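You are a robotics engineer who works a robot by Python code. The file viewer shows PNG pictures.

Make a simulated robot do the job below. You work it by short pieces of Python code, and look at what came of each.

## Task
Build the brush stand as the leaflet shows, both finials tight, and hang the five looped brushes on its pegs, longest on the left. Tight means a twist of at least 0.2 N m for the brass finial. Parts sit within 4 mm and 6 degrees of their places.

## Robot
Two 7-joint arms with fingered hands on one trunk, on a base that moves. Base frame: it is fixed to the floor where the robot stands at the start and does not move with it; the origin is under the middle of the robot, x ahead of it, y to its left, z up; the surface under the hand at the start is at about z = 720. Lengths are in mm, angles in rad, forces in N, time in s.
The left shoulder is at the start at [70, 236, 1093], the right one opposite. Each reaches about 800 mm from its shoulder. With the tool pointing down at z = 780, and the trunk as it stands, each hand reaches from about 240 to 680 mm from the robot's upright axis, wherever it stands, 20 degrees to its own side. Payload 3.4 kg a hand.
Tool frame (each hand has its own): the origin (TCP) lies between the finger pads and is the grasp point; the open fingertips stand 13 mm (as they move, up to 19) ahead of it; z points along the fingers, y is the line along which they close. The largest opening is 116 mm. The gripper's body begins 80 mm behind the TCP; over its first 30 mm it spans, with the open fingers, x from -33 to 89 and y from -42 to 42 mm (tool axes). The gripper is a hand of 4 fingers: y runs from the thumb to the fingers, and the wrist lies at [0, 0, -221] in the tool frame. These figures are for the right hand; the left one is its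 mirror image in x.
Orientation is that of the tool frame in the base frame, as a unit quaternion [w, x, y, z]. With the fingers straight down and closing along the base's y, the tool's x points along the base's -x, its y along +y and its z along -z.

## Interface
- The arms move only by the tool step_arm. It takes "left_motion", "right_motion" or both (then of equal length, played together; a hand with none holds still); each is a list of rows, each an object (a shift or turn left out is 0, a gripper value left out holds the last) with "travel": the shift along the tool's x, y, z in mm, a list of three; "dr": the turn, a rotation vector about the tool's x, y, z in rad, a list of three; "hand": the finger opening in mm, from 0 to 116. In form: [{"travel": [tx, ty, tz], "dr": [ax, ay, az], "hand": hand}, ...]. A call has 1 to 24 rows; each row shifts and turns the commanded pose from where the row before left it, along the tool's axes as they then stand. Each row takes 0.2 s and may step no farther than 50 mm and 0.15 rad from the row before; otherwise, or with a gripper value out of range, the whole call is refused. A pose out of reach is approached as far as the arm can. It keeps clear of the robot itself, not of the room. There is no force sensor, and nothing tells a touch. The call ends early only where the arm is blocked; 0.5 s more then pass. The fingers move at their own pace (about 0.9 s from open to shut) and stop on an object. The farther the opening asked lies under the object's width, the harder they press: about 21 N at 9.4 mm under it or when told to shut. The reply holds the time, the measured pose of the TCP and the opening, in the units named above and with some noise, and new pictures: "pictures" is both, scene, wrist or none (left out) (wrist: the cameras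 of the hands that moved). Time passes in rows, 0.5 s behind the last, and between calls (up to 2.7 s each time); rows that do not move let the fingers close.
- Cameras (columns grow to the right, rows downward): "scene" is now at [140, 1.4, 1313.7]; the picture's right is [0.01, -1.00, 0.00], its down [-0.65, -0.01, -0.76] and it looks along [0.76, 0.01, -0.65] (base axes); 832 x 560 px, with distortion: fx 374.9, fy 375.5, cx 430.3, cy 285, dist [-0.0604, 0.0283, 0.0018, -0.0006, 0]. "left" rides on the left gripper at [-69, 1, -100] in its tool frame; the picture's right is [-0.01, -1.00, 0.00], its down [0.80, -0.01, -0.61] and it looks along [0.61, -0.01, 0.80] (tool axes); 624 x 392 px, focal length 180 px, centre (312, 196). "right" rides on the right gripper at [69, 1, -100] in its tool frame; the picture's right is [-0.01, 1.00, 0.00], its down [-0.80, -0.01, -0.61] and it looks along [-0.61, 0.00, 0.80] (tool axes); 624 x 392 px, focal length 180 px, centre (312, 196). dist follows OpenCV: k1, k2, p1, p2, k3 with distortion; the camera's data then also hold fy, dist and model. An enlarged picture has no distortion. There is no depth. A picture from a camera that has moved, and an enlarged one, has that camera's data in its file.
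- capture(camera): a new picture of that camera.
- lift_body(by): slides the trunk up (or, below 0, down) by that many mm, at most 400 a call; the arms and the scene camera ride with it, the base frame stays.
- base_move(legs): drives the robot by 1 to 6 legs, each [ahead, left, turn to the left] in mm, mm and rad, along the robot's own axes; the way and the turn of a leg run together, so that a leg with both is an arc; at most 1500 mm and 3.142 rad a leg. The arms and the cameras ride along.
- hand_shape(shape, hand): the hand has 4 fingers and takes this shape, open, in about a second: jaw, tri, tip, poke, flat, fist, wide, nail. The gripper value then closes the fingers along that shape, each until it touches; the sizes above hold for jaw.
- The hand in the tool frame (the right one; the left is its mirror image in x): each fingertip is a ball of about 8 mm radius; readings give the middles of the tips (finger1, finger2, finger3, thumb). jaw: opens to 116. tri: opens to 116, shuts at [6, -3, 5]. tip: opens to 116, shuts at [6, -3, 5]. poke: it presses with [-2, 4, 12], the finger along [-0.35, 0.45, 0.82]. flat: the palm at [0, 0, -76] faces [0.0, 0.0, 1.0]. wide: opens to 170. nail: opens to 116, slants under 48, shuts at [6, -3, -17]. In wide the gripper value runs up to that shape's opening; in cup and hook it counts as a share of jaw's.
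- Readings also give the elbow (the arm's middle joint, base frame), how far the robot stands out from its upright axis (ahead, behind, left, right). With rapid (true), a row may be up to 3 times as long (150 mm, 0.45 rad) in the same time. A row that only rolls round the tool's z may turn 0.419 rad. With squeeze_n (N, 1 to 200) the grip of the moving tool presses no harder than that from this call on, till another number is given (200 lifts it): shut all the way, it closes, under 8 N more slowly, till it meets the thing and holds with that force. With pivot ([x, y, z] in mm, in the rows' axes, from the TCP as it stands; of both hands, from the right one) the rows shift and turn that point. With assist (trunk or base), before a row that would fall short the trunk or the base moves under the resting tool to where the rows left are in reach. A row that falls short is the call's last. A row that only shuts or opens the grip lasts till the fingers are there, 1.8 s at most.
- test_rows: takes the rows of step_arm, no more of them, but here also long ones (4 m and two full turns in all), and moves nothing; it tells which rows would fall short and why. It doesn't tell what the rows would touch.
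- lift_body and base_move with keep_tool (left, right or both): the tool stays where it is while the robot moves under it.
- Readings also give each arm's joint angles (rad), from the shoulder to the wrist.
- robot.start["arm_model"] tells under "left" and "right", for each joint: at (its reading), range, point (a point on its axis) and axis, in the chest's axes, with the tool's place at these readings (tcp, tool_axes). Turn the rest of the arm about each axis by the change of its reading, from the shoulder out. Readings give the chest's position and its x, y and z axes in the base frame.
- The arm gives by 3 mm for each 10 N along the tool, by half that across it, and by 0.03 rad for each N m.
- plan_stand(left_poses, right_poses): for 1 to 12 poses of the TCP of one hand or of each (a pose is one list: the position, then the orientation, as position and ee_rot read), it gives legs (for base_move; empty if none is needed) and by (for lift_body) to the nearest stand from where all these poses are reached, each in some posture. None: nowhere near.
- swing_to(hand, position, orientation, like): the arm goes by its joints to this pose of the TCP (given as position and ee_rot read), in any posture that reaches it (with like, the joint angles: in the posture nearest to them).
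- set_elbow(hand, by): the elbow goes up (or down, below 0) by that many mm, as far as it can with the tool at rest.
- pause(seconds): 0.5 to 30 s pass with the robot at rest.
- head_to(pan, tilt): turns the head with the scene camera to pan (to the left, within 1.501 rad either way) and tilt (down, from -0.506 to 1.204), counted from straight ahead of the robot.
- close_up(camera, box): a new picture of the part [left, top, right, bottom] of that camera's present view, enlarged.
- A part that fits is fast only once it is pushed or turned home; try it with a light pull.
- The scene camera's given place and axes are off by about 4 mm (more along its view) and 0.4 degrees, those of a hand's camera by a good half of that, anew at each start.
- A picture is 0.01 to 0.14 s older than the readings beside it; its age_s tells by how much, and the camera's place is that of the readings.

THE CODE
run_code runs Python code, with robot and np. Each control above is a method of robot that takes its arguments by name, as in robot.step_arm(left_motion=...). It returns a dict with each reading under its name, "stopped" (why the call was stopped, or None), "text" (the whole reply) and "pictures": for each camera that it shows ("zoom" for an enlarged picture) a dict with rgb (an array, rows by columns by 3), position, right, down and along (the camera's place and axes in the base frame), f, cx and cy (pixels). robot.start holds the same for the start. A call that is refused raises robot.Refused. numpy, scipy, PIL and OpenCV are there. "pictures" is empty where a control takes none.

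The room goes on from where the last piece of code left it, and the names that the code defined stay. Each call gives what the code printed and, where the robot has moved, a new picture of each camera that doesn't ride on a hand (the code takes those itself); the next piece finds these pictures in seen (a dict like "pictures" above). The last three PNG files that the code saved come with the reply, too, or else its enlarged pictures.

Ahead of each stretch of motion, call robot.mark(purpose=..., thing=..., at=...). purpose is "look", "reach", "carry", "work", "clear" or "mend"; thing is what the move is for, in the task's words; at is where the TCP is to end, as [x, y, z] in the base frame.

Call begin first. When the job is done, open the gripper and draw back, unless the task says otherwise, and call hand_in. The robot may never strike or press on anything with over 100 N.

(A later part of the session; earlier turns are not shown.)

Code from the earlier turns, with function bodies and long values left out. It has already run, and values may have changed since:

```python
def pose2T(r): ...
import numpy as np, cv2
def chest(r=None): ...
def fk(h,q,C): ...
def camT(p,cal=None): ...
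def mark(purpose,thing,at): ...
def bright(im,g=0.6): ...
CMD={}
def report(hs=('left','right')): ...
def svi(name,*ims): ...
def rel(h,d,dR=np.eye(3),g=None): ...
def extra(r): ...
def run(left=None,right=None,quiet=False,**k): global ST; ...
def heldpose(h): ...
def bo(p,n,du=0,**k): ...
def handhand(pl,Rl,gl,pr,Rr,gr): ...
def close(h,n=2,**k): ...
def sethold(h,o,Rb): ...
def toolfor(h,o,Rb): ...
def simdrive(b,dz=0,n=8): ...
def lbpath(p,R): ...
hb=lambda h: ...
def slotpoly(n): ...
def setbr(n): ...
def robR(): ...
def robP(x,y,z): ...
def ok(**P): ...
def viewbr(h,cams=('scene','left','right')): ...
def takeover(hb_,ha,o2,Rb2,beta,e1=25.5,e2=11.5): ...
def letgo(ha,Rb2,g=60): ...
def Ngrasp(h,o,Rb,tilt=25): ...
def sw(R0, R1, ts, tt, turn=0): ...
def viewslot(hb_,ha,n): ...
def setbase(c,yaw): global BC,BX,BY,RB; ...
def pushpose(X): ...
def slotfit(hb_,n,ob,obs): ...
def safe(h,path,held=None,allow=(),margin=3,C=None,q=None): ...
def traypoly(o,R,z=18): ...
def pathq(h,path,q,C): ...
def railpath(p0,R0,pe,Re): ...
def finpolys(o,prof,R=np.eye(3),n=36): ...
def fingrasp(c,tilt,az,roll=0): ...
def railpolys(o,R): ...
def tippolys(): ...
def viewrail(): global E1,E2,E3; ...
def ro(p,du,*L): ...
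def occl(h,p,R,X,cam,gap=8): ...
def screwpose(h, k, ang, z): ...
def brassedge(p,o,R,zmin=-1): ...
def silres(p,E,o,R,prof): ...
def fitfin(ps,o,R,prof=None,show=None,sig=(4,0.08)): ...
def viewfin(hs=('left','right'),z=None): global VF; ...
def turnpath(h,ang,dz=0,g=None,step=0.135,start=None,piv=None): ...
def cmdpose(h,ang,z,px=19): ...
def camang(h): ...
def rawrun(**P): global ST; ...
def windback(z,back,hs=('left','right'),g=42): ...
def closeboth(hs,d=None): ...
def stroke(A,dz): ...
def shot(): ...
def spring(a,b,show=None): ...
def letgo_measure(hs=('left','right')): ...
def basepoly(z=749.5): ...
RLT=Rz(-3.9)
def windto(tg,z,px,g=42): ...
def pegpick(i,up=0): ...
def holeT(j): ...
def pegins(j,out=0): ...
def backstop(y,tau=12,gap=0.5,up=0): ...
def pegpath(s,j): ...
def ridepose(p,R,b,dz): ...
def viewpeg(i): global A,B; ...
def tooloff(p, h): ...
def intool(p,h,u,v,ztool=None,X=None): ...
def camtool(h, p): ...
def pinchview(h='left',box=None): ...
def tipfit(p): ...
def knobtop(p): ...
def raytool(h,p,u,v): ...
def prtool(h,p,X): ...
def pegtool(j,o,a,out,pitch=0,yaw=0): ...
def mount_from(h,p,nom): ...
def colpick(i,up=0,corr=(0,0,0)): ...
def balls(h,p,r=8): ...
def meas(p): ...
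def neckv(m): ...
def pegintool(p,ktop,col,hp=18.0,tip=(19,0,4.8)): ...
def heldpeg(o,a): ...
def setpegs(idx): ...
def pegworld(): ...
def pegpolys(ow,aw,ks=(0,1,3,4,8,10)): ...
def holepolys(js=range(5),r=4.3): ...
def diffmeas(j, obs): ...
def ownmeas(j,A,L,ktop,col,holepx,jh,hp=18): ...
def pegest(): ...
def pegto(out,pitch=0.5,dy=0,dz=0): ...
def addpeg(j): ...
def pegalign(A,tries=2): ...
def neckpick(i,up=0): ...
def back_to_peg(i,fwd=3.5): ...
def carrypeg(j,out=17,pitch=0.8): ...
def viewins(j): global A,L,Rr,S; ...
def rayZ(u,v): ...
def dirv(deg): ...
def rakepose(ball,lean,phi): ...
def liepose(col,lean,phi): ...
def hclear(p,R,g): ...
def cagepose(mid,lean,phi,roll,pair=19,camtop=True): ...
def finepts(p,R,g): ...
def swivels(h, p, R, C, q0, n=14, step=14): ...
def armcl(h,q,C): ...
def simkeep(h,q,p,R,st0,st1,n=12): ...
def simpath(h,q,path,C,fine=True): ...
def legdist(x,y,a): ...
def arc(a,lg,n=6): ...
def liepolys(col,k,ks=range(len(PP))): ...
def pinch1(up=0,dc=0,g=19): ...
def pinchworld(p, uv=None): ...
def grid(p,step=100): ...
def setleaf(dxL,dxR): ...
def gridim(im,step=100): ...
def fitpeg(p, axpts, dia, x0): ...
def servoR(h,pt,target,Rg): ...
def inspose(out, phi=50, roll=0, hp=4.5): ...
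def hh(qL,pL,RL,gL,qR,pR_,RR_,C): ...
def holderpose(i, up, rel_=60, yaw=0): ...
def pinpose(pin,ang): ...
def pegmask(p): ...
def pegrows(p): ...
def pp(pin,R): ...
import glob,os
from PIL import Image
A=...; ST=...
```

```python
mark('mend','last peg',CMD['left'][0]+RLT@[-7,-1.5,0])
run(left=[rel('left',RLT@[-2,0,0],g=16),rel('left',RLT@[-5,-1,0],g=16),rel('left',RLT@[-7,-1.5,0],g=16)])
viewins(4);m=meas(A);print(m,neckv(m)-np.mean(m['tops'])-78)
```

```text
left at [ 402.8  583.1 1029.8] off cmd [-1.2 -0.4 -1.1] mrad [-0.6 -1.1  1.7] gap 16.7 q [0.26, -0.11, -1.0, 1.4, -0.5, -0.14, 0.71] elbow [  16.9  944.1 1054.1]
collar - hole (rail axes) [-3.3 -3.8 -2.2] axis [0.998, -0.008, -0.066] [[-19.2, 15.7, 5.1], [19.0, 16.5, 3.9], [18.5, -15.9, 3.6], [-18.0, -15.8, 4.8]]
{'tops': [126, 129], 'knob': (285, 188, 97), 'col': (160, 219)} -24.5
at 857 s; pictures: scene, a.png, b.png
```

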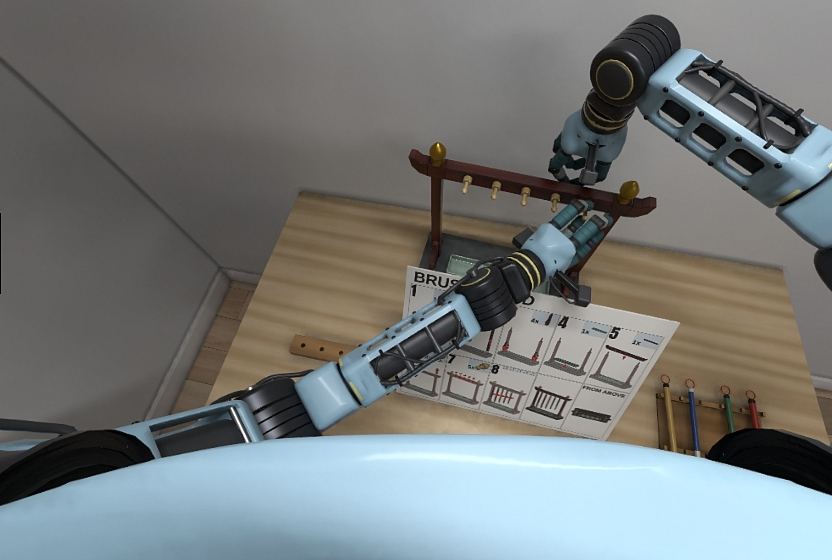

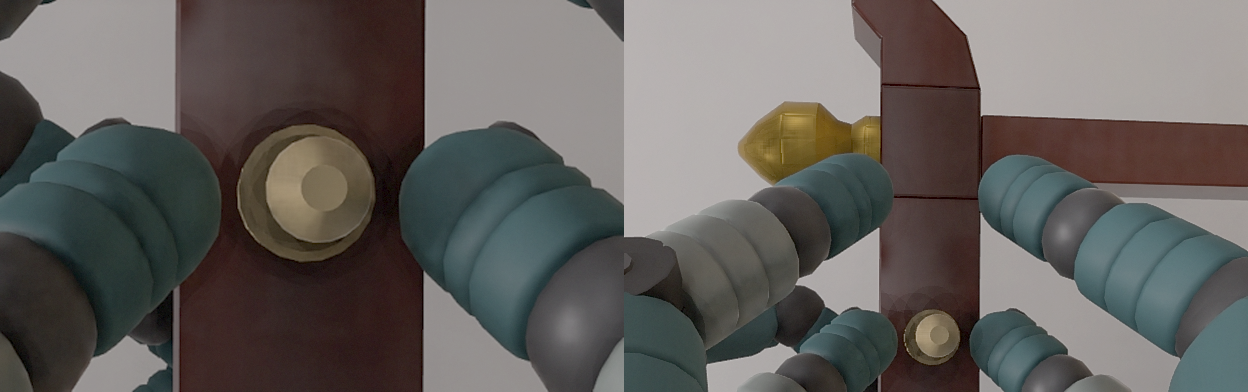

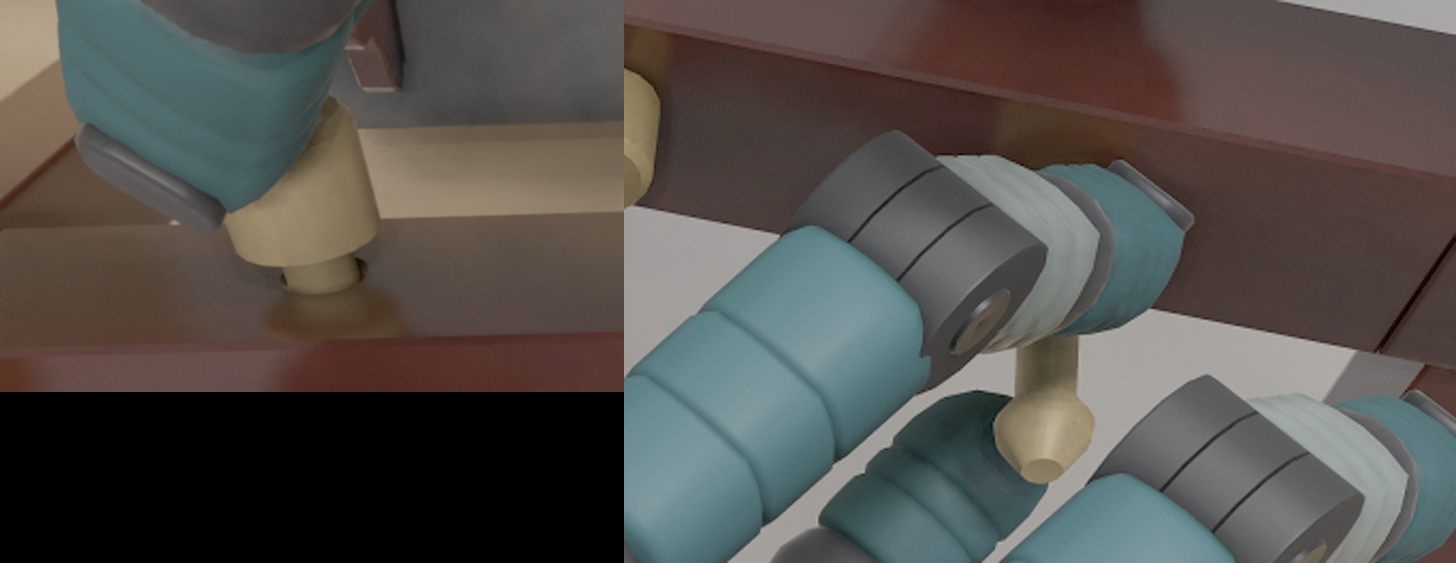

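```python
run(left=[rel('left',RLT@[-3,-1.0,0],g=16),rel('left',RLT@[-5.5,-1.6,0],g=16)])
viewins(4)
```

```text
left at [ 396.3  582.8 1030.6] off cmd [-2.   0.6 -0.3] mrad [-4.2  1.2  0.4] gap 16.8 q [0.25, -0.11, -1.0, 1.42, -0.51, -0.15, 0.7] elbow [  13.7  947.  1052.3]
collar - hole (rail axes) [-9.7 -4.6 -1.5] axis [0.998, -0.01, -0.068] [[-19.2, 15.7, 5.1], [19.0, 16.5, 3.9], [18.5, -15.9, 3.6], [-18.0, -15.8, 4.8]]
at 858 s; pictures: scene, a.png, b.png
```

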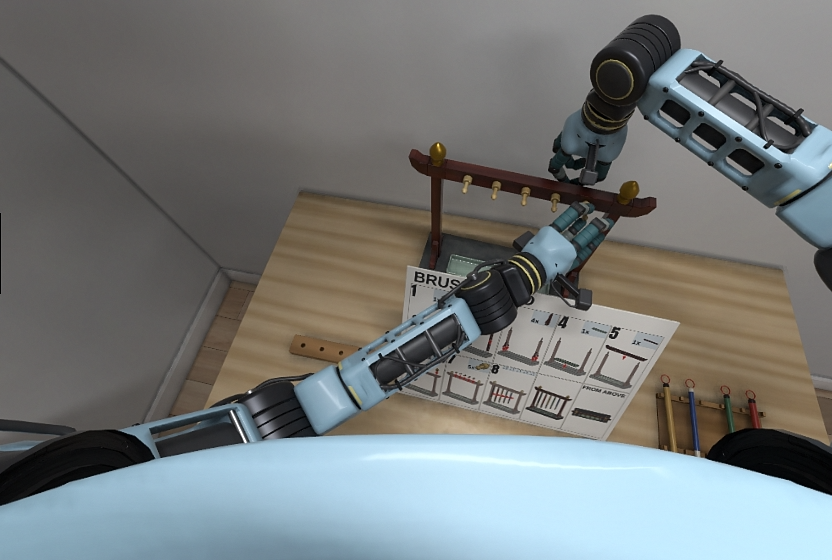

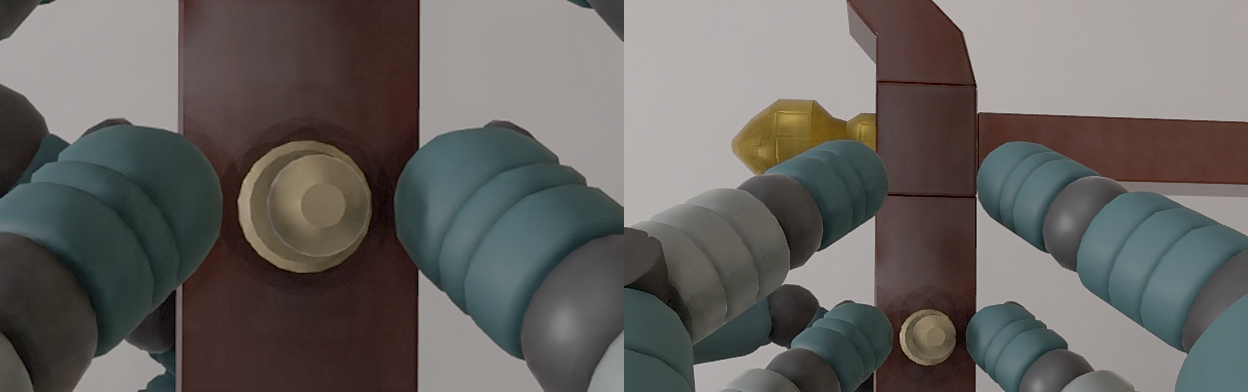

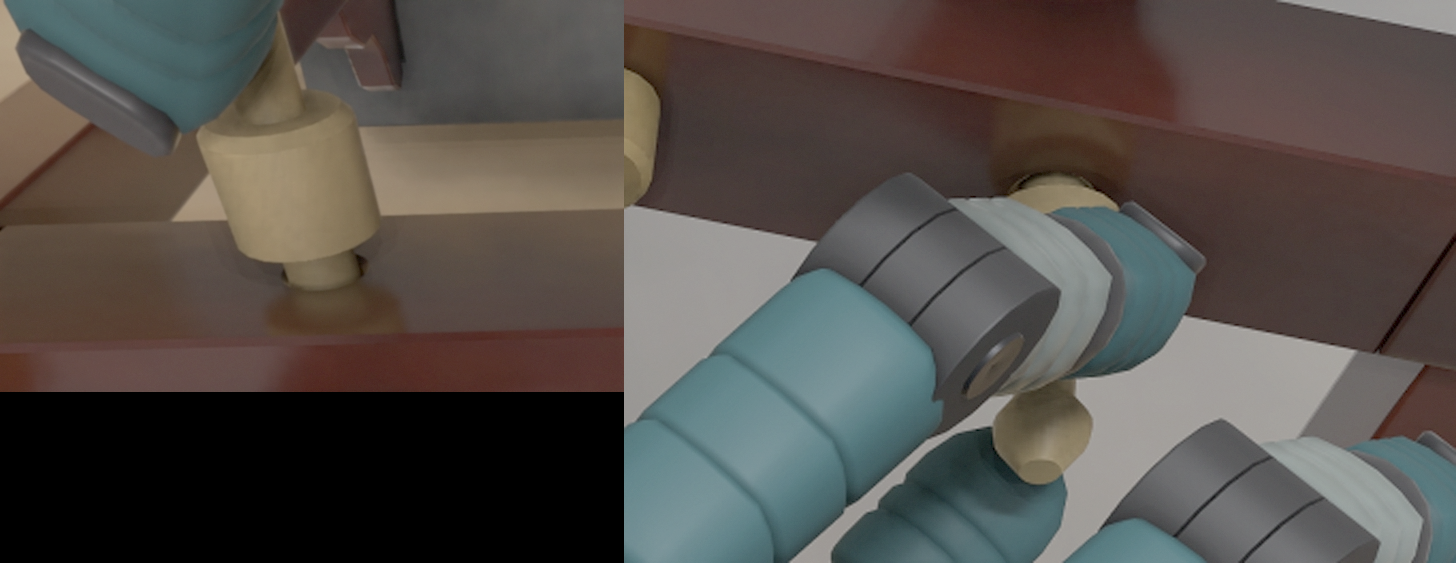

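```python
mark('work','last peg',CMD['left'][0]+RLT@[11,-1.4,-0.3])
close('left',n=1,squeeze_n=10)
P4start=CMD['left'][0].copy()
run(left=[rel('left',RLT@np.array([11,-1.6,-0.3])*u) for u in(0.25,0.5,0.75,1)],squeeze_n=10)
viewins(4);report(['right'])
```

```text
left at [ 396.5  582.7 1030.8] off cmd [-1.9  0.5 -0.1] mrad [-3.   0.5  1.8] gap 2.0 q [0.25, -0.11, -1.0, 1.42, -0.51, -0.15, 0.7] elbow [  13.7  947.  1052.3]
left at [ 404.7  578.3 1031.1] off cmd [-4.5 -1.5  0.5] mrad [-3.   0.5  1.8] gap 2.1 q [0.31, -0.1, -1.05, 1.37, -0.7, -0.16, 0.96] elbow [  28.9  949.2 1058. ]
collar - hole (rail axes) [-1.1 -8.4 -1. ] axis [0.998, -0.009, -0.067] [[-18.8, 5.1, 3.5], [18.9, 6.9, 3.3], [19.0, -8.1, 3.1], [-18.7, -4.7, 2.7]]
right at [ 491.2  618.4 1038.2] off cmd [-0.4  1.3 -1.3] mrad [-0.1 -1.2 -1.8] gap 0.2 q [1.16, 0.78, -1.18, 1.62, 1.1, -1.56, -0.54] elbow [ 247.8  389.6 1232.2]
at 863 s; pictures: scene, a.png, b.png
```

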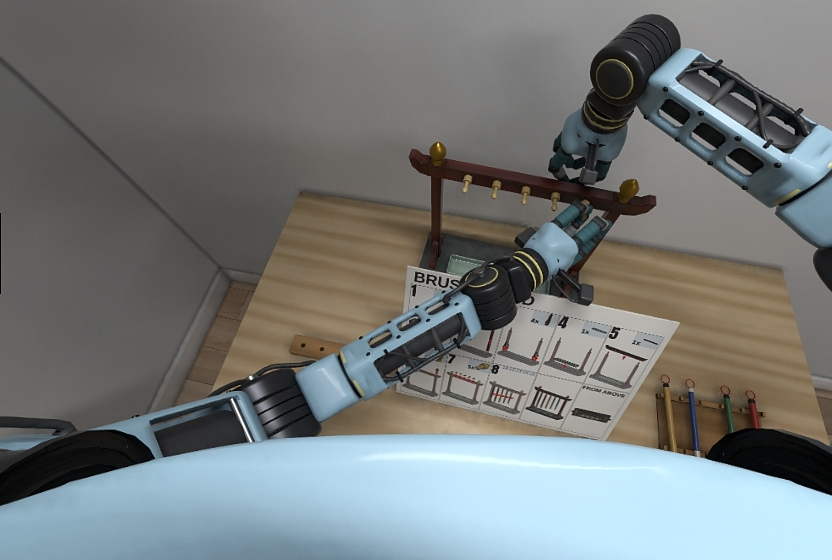

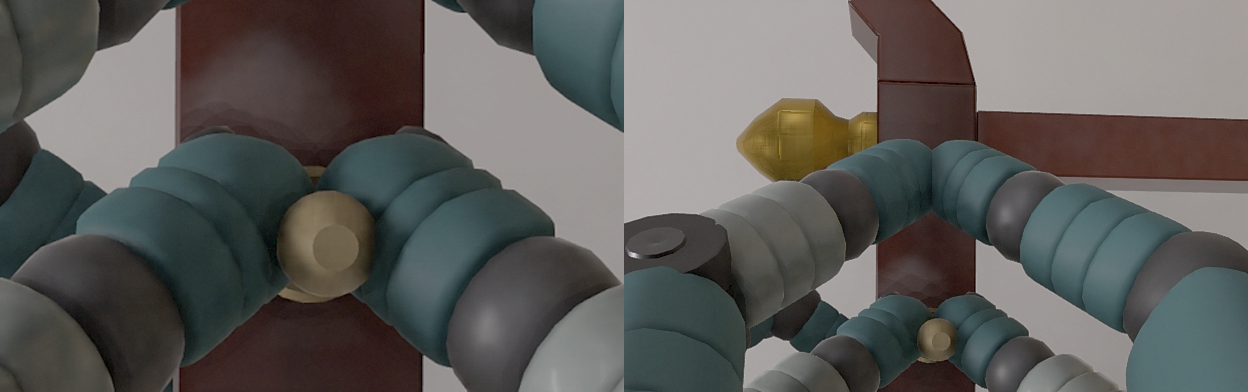

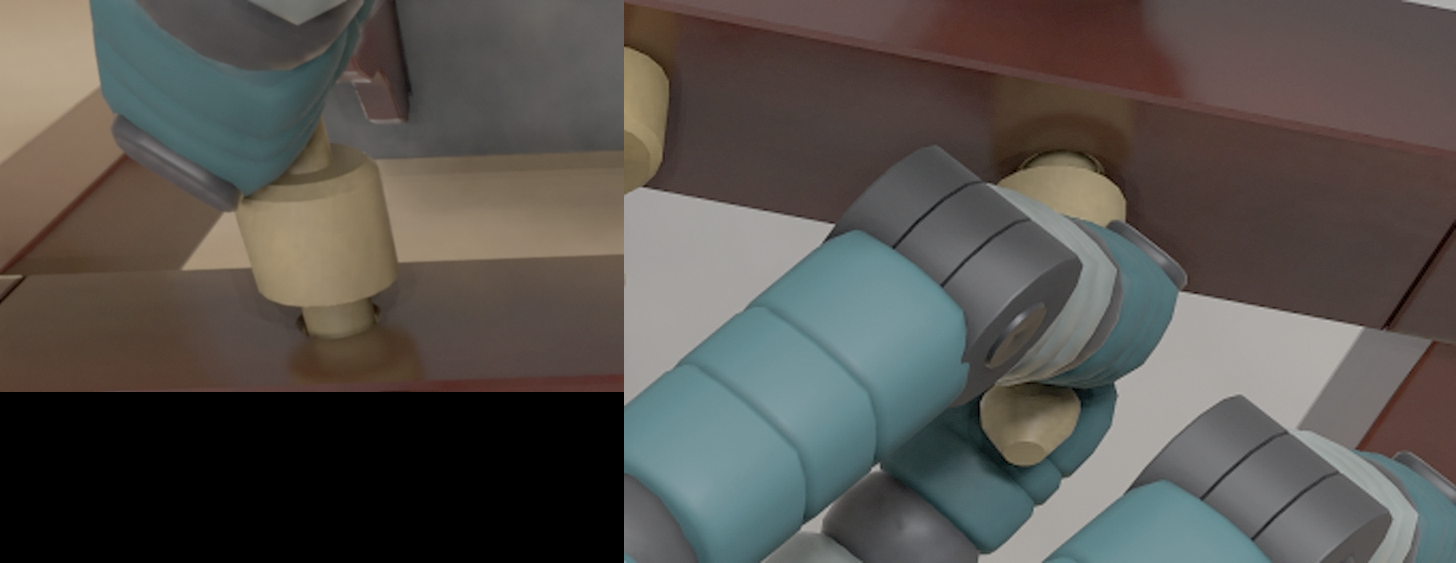

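```python
print(chest())
print(ST['right_fingertips'])
```

```text
(array([ -93.7,  734.7, 1308.6]), array([[ 1. , -0.2,  0. ],
       [ 0.2,  1. , -0. ],
       [-0. ,  0. ,  1. ]]))
[[19.2, 6.7, 5.4], [-18.8, 5.1, 3.8], [-18.5, -5.3, 4.2], [17.9, -4.5, 4.2]]
at 863 s; pictures: none, as the robot has not moved
```

```python
qL=np.array(ST['left_joint angles']);qR=np.array(ST['right_joint angles'])
x,y,th=pose2T(ST);st0=[x,y,np.degrees(th),1308.6];print(st0)
for dz in(40,80,120):
    st1=np.array(st0)+[0,0,0,dz]
    a_=simkeep('left',qL,*CMD['left'],st0,st1);b_=simkeep('right',qR,*CMD['right'],st0,st1)
    print(dz,np.round(a_[0],2).tolist(),a_[1],np.round(b_[0],2).tolist(),b_[1])
for q in swivels('left',*CMD['left'],chest(),qL,n=14):
    print(np.round(q,2).tolist(),fk('left',q,chest())[2][3],armcl('left',q,chest()))
```

```text
[np.float64(-98.69141484185691), np.float64(738.017950077444), np.float64(11.44352051178114), 1308.6]
40 [0.21, -0.24, -0.85, 1.16, -0.84, 0.05, 0.88] (29, 'leaf') [1.1, 0.76, -1.22, 1.55, 1.06, -1.47, -0.57] (110, 'wall')
80 [0.15, -0.38, -0.63, 0.96, -0.89, 0.26, 0.69] (29, 'leaf') [1.05, 0.74, -1.25, 1.49, 1.02, -1.39, -0.57] (110, 'wall')
120 [0.28, -0.4, -0.67, 0.65, -0.38, 0.41, 0.26] (29, 'leaf') [1.0, 0.7, -1.27, 1.42, 0.98, -1.3, -0.58] (110, 'wall')
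[0.33, -0.11, -1.04, 1.35, -0.7, -0.15, 0.97] [  34.   946.9 1059.1] (29, 'leaf')
[0.36, -0.09, -1.08, 1.35, -0.79, -0.17, 1.1] [  39.7  951.8 1061.1] (27, 'leaf')
[0.39, -0.07, -1.12, 1.35, -0.87, -0.2, 1.23] [  46.7  957.7 1063.9] (25, 'leaf')
[0.44, -0.05, -1.18, 1.35, -0.93, -0.24, 1.37] [  55.7  964.6 1068.1] (24, 'leaf')
[0.5, -0.03, -1.25, 1.35, -0.98, -0.28, 1.49] [  66.8  972.1 1074.2] (22, 'leaf')
[0.57, -0.01, -1.33, 1.35, -1.0, -0.34, 1.61] [  79.6  979.6 1082.3] (21, 'leaf')
[0.64, 0.0, -1.42, 1.35, -1.01, -0.39, 1.71] [  93.6  986.2 1092.7] (20, 'leaf')
[0.72, 0.01, -1.51, 1.35, -0.99, -0.46, 1.81] [ 107.8  991.3 1104.9] (19, 'leaf')
[0.8, 0.01, -1.61, 1.35, -0.97, -0.52, 1.9] [ 121.9  994.4 1118.7] (18, 'leaf')
[0.89, 0.01, -1.7, 1.35, -0.94, -0.58, 1.98] [ 135.3  995.4 1133.8] (18, 'leaf')
[0.97, -0.01, -1.8, 1.35, -0.9, -0.64, 2.06] [ 147.8  994.1 1149.9] (18, 'leaf')
[1.06, -0.03, -1.9, 1.35, -0.86, -0.7, 2.14] [ 159.1  990.6 1166.8] (17, 'leaf')
[1.14, -0.07, -2.0, 1.35, -0.81, -0.76, 2.22] [ 169.   984.7 1184.2] (17, 'leaf')
[1.21, -0.11, -2.09, 1.35, -0.76, -0.82, 2.3] [ 177.2  976.6 1201.8] (17, 'leaf')
[1.29, -0.15, -2.18, 1.35, -0.7, -0.87, 2.38] [ 183.6  966.4 1219.3] (18, 'leaf')
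[0.31, -0.12, -1.02, 1.35, -0.6, -0.14, 0.84] [  29.5  942.5 1057.8] (31, 'leaf')
[0.29, -0.13, -0.99, 1.35, -0.5, -0.13, 0.7] [  25.7  938.8 1056.8] (33, 'leaf')
[0.27, -0.14, -0.97, 1.35, -0.39, -0.12, 0.57] [  22.4  935.5 1056. ] (34, 'leaf')
[0.26, -0.16, -0.95, 1.35, -0.28, -0.12, 0.44] [  19.5  932.4 1055.5] (33, 'leaf')
[0.24, -0.16, -0.94, 1.35, -0.18, -0.11, 0.32] [  16.7  929.5 1055. ] (31, 'leaf')
[0.23, -0.17, -0.92, 1.35, -0.07, -0.11, 0.19] [  14.2  926.7 1054.7] (29, 'leaf')
[0.22, -0.18, -0.9, 1.35, 0.04, -0.11, 0.06] [  11.7  923.9 1054.4] (26, 'leaf')
[0.21, -0.19, -0.89, 1.35, 0.15, -0.11, -0.07] [   9.3  921.  1054.2] (24, 'leaf')
[0.19, -0.2, -0.87, 1.35, 0.26, -0.11, -0.2] [   6.8  918.1 1054.1] (22, 'leaf')
[0.18, -0.22, -0.86, 1.35, 0.37, -0.12, -0.33] [   4.2  914.7 1054. ] (21, 'leaf')
[0.16, -0.23, -0.84, 1.35, 0.47, -0.13, -0.46] [   1.3  911.1 1054.1] (19, 'leaf')
[0.15, -0.24, -0.81, 1.35, 0.57, -0.14, -0.59] [  -1.9  906.9 1054.3] (18, 'leaf')
[0.13, -0.26, -0.79, 1.35, 0.67, -0.15, -0.72] [  -5.5  901.9 1054.8] (18, 'leaf')
[0.11, -0.28, -0.76, 1.35, 0.77, -0.17, -0.86] [  -9.7  895.8 1055.6] (17, 'leaf')
at 863 s; pictures: none, as the robot has not moved
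```

```python
mark('mend','last peg',P4start)
run(left=[rel('left',RLT@[-4,0.6,0]),rel('left',RLT@[-8,1.2,0],g=17),rel('left',RLT@[-11,1.6,0.3],g=17)],quiet=True)
ST=robot.set_elbow(hand='left',by=50);print(extra(ST));report(['left'])
viewins(4)
```

```text
[]
left at [ 396.2  581.7 1030.1] off cmd [-2.1 -0.5 -0.8] mrad [-0.3  2.1  0.3] gap 17.7 q [0.7, 0.04, -1.52, 1.42, -0.97, -0.49, 1.76] elbow [  97.8  998.5 1099.8]
collar - hole (rail axes) [-9.8 -5.7 -2. ] axis [0.998, -0.01, -0.069] [[-19.2, 17.3, 4.1], [19.1, 17.0, 6.0], [18.7, -17.1, 5.4], [-18.2, -17.2, 3.2]]
at 865 s; pictures: scene, a.png, b.png
```

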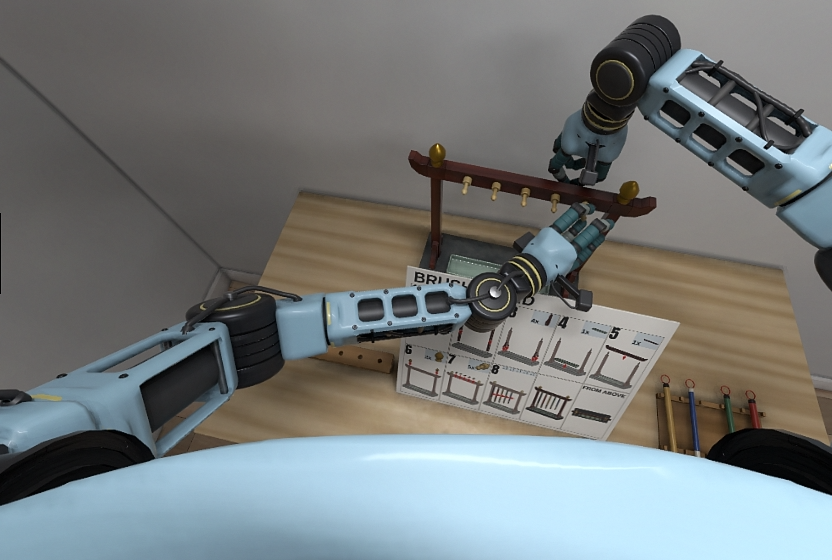

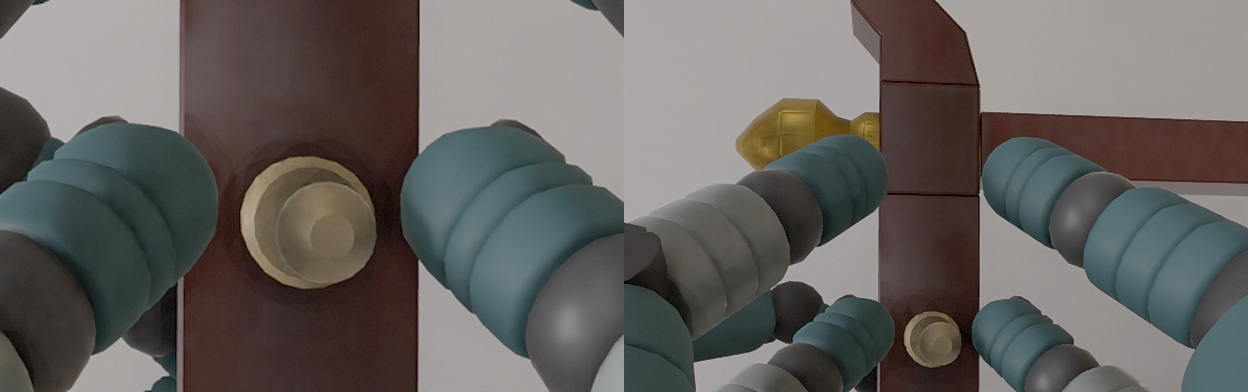

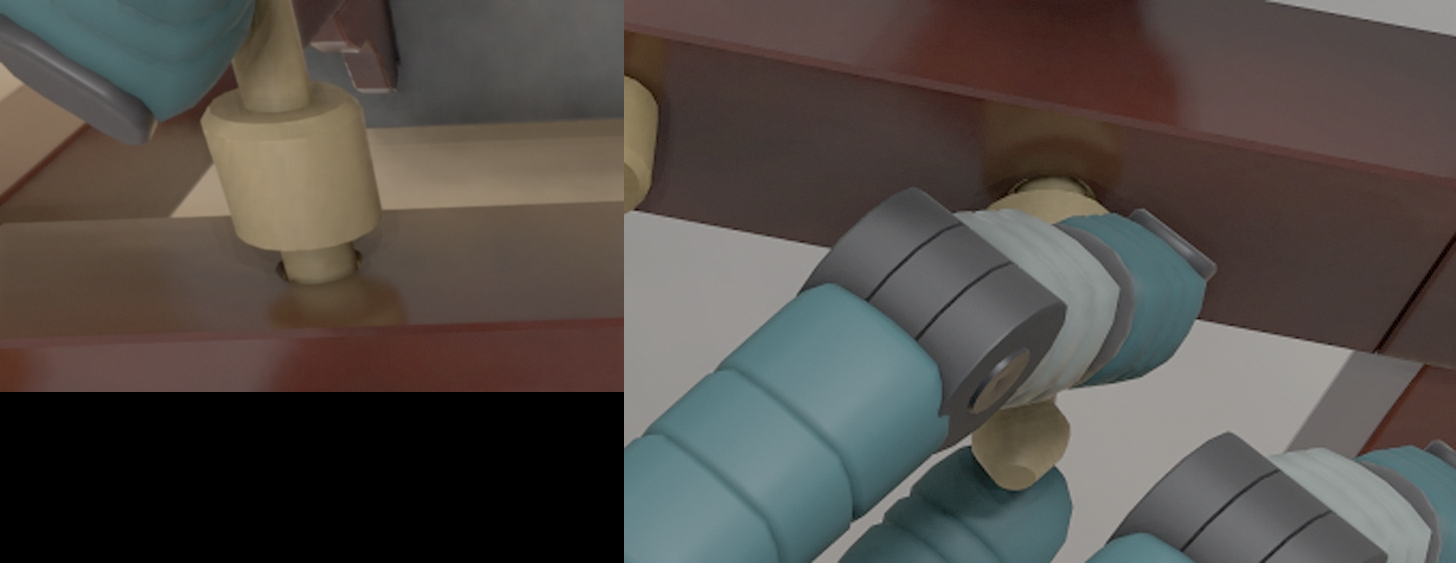

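```python
def pegcam(A,ktop,col,colpx):
    c,M=camT(A);Dc=14*A['f']/colpx;Dk=Dc-24.5
    pt=lambda uv,D:np.array([(uv[0]-A['cx'])/A['f'],(uv[1]-A['cy'])/A['f'],1])*D
    k=pt(ktop,Dk);cc=pt(col,Dc);pin=pt((310.5,204),137.7)
    W=lambda v:RLT.T@M@v
    ax=W(cc-k);ax/=np.linalg.norm(ax)
    return dict(collar_top=W(cc-pin),axis=np.round(ax,3).tolist(),neck=W(cc-pin)-9.5*ax,pivot=W(cc-pin)+18*ax)
print(pegcam(A,(333,237),(308,222.5),133))
```

```text
{'collar_top': array([ 9.6,  2.3, -0.5]), 'axis': [1.0, 0.001, 0.015], 'neck': array([ 0.1,  2.3, -0.6]), 'pivot': array([27.6,  2.3, -0.2])}
at 865 s; pictures: none, as the robot has not moved
```

```python
run(left=[rel('left',RLT@[0.5,2.1,-0.4],g=17)]*2)
A=pinchview();svi('a.png',bright(A['rgb'],0.6));print(meas(A))
```

```text
left at [ 397.1  584.  1030.4] off cmd [-1.8 -0.3 -0.1] mrad [-0.3  2.1  0.3] gap 17.7 q [0.7, 0.04, -1.52, 1.42, -0.97, -0.49, 1.75] elbow [ 101.8 1004.8 1099.2]
{'tops': [124, 127], 'knob': (429, 299, 121), 'col': None}
at 866 s; pictures: scene, a.png
```

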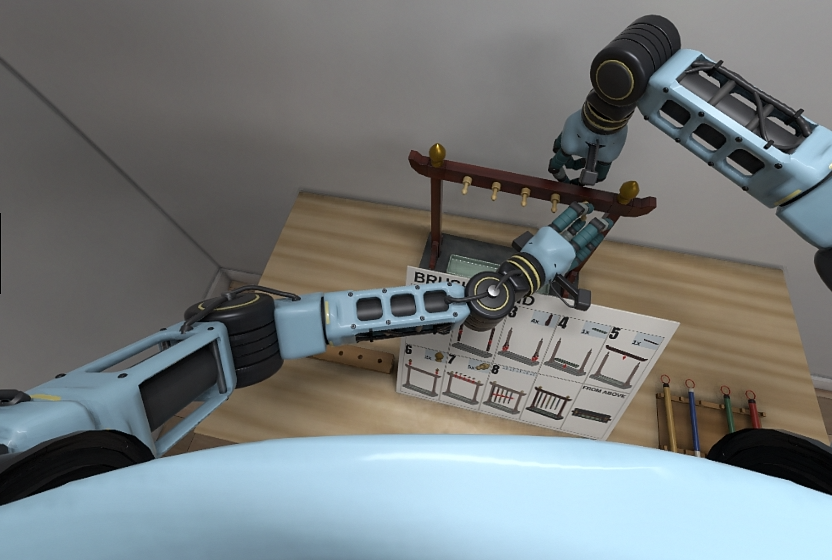

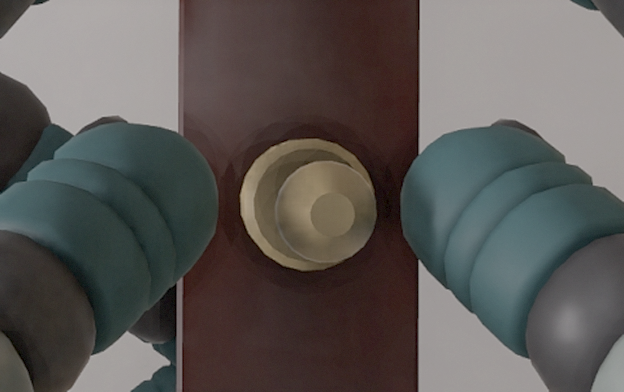

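```python
mark('work','last peg',CMD['left'][0]+RLT@[12,0,0])
close('left',n=1,squeeze_n=10)
P4start=CMD['left'][0].copy()
run(left=[rel('left',RLT@np.array([12,0,0])*u) for u in(0.25,0.5,0.75,1)],squeeze_n=10)
viewins(4);report(['right'])
```

```text
left at [ 396.9  583.8 1030.7] off cmd [-2.1 -0.5  0.2] mrad [-1.5  2.8 -1.1] gap 2.1 q [0.7, 0.04, -1.52, 1.42, -0.97, -0.48, 1.76] elbow [ 101.8 1004.8 1099.2]
left at [ 405.8  582.3 1031. ] off cmd [-5.1 -1.2  0.5] mrad [ 0.8  1.3 -1.2] gap 2.0 q [0.7, 0.03, -1.5, 1.38, -0.99, -0.46, 1.78] elbow [ 100.5  995.  1103.8]
collar - hole (rail axes) [-0.2 -4.5 -1.1] axis [0.998, -0.011, -0.068] [[-19.2, 5.3, 3.0], [19.5, 6.6, 3.5], [18.6, -9.6, 3.8], [-17.9, -6.4, 3.1]]
right at [ 492.7  617.1 1038.5] off cmd [ 1.2 -0.  -1. ] mrad [-0.1 -1.2 -1.8] gap 0.2 q [1.16, 0.78, -1.18, 1.62, 1.1, -1.56, -0.54] elbow [ 246.3  390.1 1234. ]
at 869 s; pictures: scene, a.png, b.png
```

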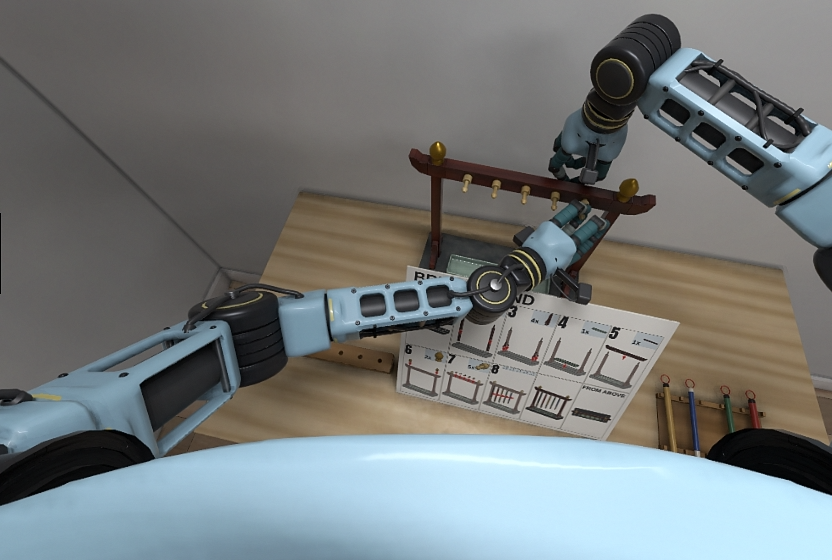

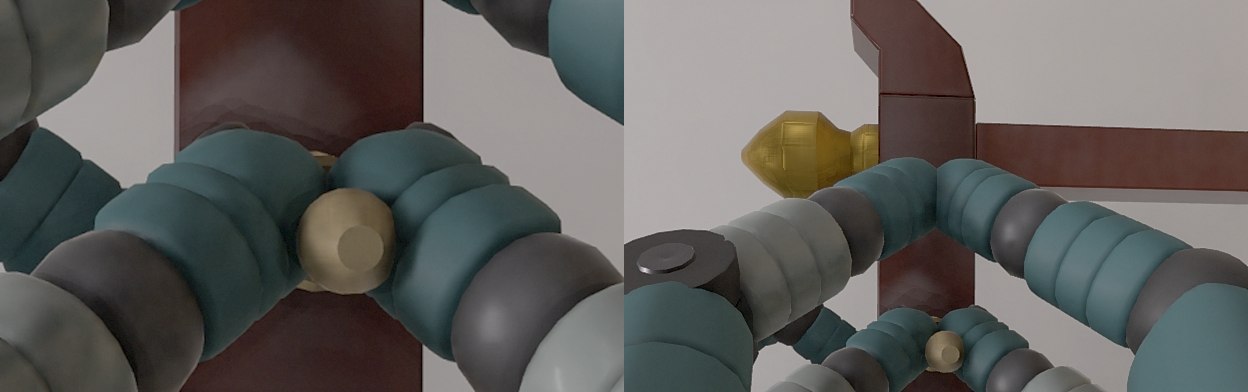

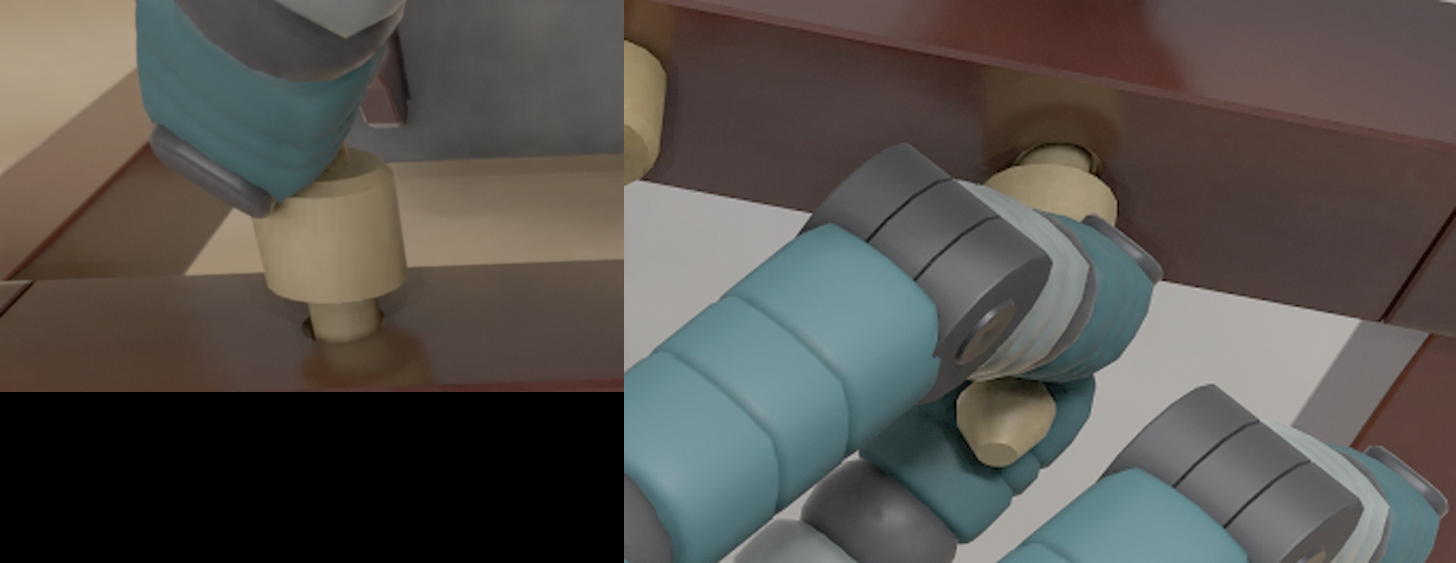

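```python
mark('work','last peg',CMD['left'][0]+RLT@[2,-1.6,2.4])
run(left=[rel('left',RLT@np.array([2,-1.6,2.4])*u) for u in(0.25,0.5,0.75,1)],squeeze_n=8)
viewins(4);report(['right'])
```

```text
left at [ 409.5  581.7 1031.1] off cmd [-3.3 -0.  -1.8] mrad [-3.1  0.5 -1. ] gap 1.9 q [0.71, 0.02, -1.5, 1.37, -0.98, -0.46, 1.77] elbow [ 104.8  997.3 1104.1]
collar - hole (rail axes) [ 3.5 -4.9 -1. ] axis [0.998, -0.011, -0.067] [[-19.2, 5.3, 3.0], [19.2, 5.4, 2.9], [18.6, -9.6, 3.8], [-18.2, -6.2, 4.1]]
right at [ 492.7  617.1 1038.5] off cmd [ 1.1  0.  -1. ] mrad [-0.1 -1.2 -1.8] gap 0.2 q [1.16, 0.78, -1.18, 1.62, 1.1, -1.56, -0.54] elbow [ 246.3  390.1 1234. ]
at 870 s; pictures: scene, a.png, b.png
```

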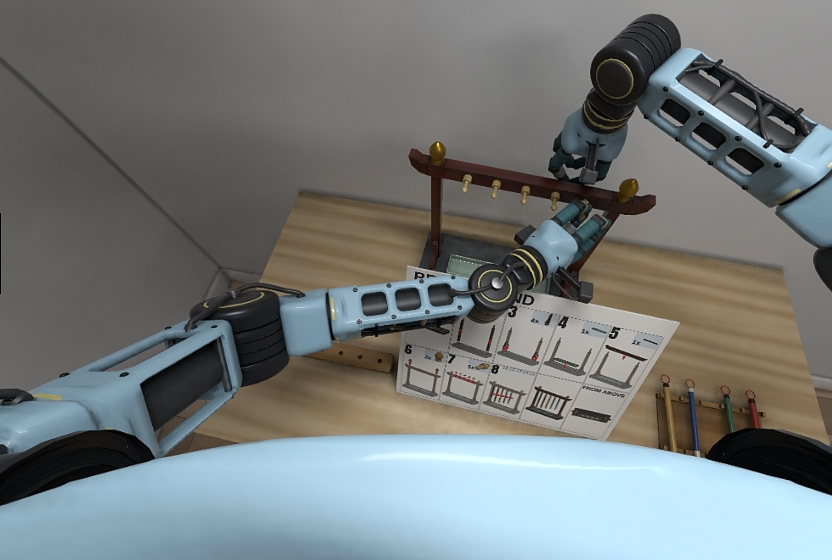

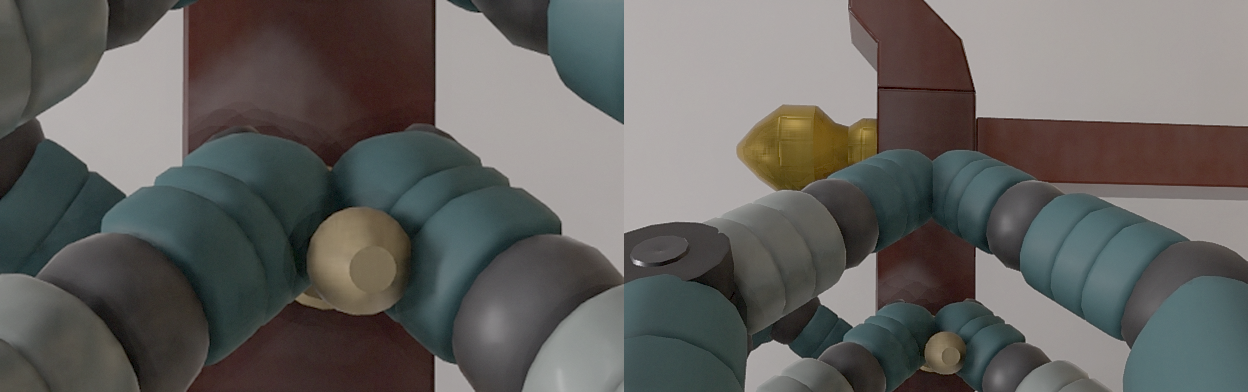

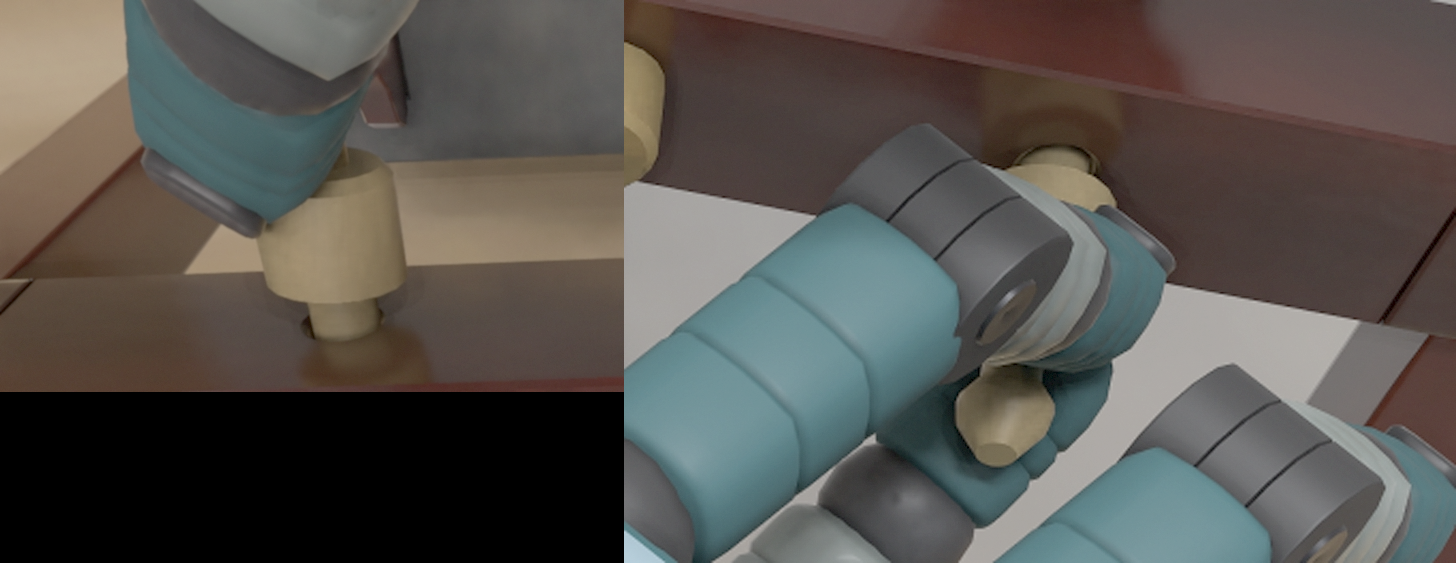

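```python
fs=sorted(set(glob.glob('pics/*_zoom.png')),key=lambda s:int(os.path.basename(s).split('_')[0]))
def sheet(lo,hi,name,cols=6,w=300):
    sel=[f for f in fs if lo<=int(os.path.basename(f).split('_')[0])<=hi];T=[]
    for f in sel:
        im=bright(np.array(Image.open(f).convert('RGB')),0.6);im=cv2.resize(im,(w,int(w*0.63)),interpolation=cv2.INTER_AREA).copy()
        cv2.putText(im,os.path.basename(f).split('_')[0],(3,14),0,0.5,(255,255,0),1);T.append(im)
    while len(T)%cols: T.append(np.zeros_like(T[0]))
    Image.fromarray(np.vstack([np.hstack(T[i:i+cols]) for i in range(0,len(T),cols)])).save(name)
sheet(1579,1628,'a.png',cols=4);sheet(1647,1700,'b.png',cols=4)
```

```text
at 870 s; pictures: a.png, b.png
```

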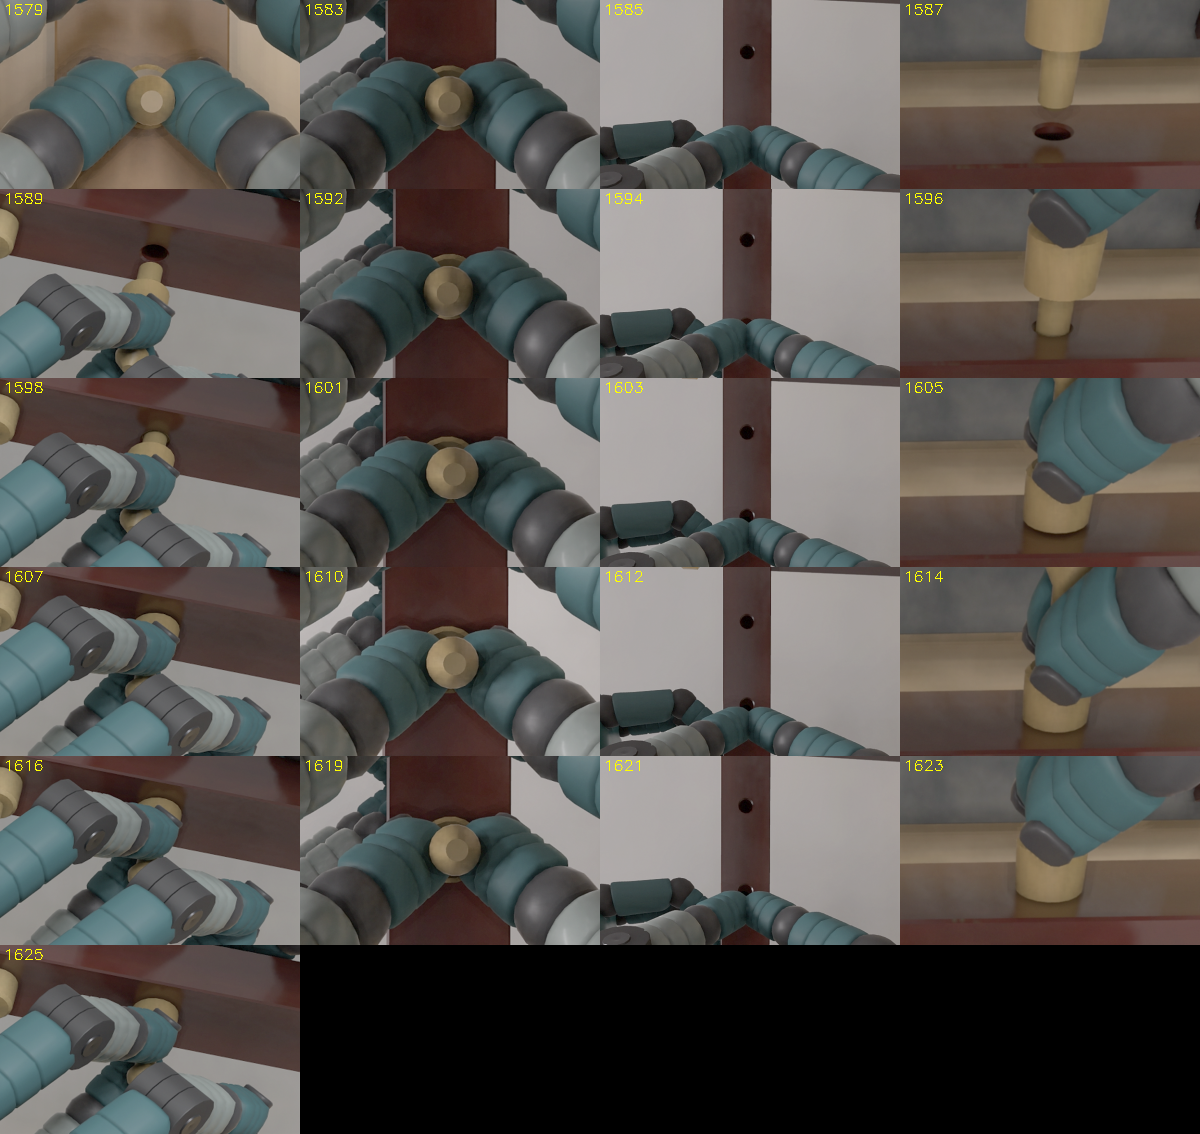

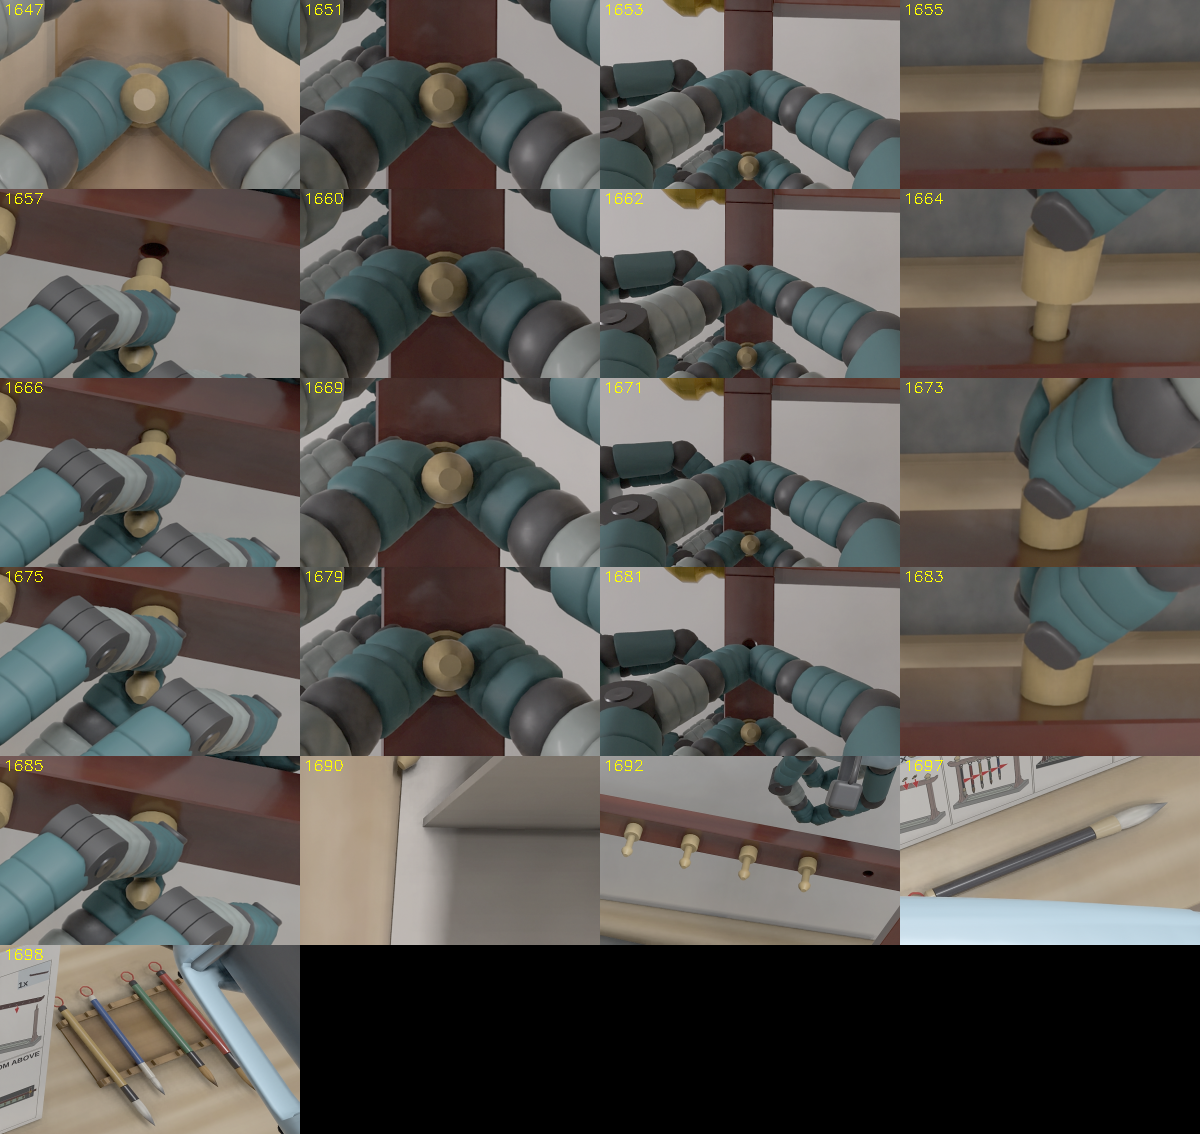

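```python
mark('mend','last peg',P4start)
Rc_=CMD['left'][1]
run(left=[rel('left',RLT@[-4,0.6,-0.8],g=17),rel('left',RLT@[-9,1.4,-1.8],g=17),(P4start+RLT@[-0.5,0.3,-0.6],Rc_,17)])
viewins(4)
```

```text
left at [ 397.2  585.4 1028.8] off cmd [-1.3  0.8 -1.1] mrad [-0.2  2.1  3.1] gap 17.5 q [0.69, 0.05, -1.5, 1.42, -0.98, -0.48, 1.75] elbow [  98.7 1001.  1096.5]
collar - hole (rail axes) [-9.  -1.8 -3.3] axis [0.998, -0.007, -0.069] [[-19.3, 15.8, 4.3], [18.8, 16.3, 5.8], [18.5, -17.0, 5.0], [-17.7, -16.1, 5.7]]
at 871 s; pictures: scene, a.png, b.png
```

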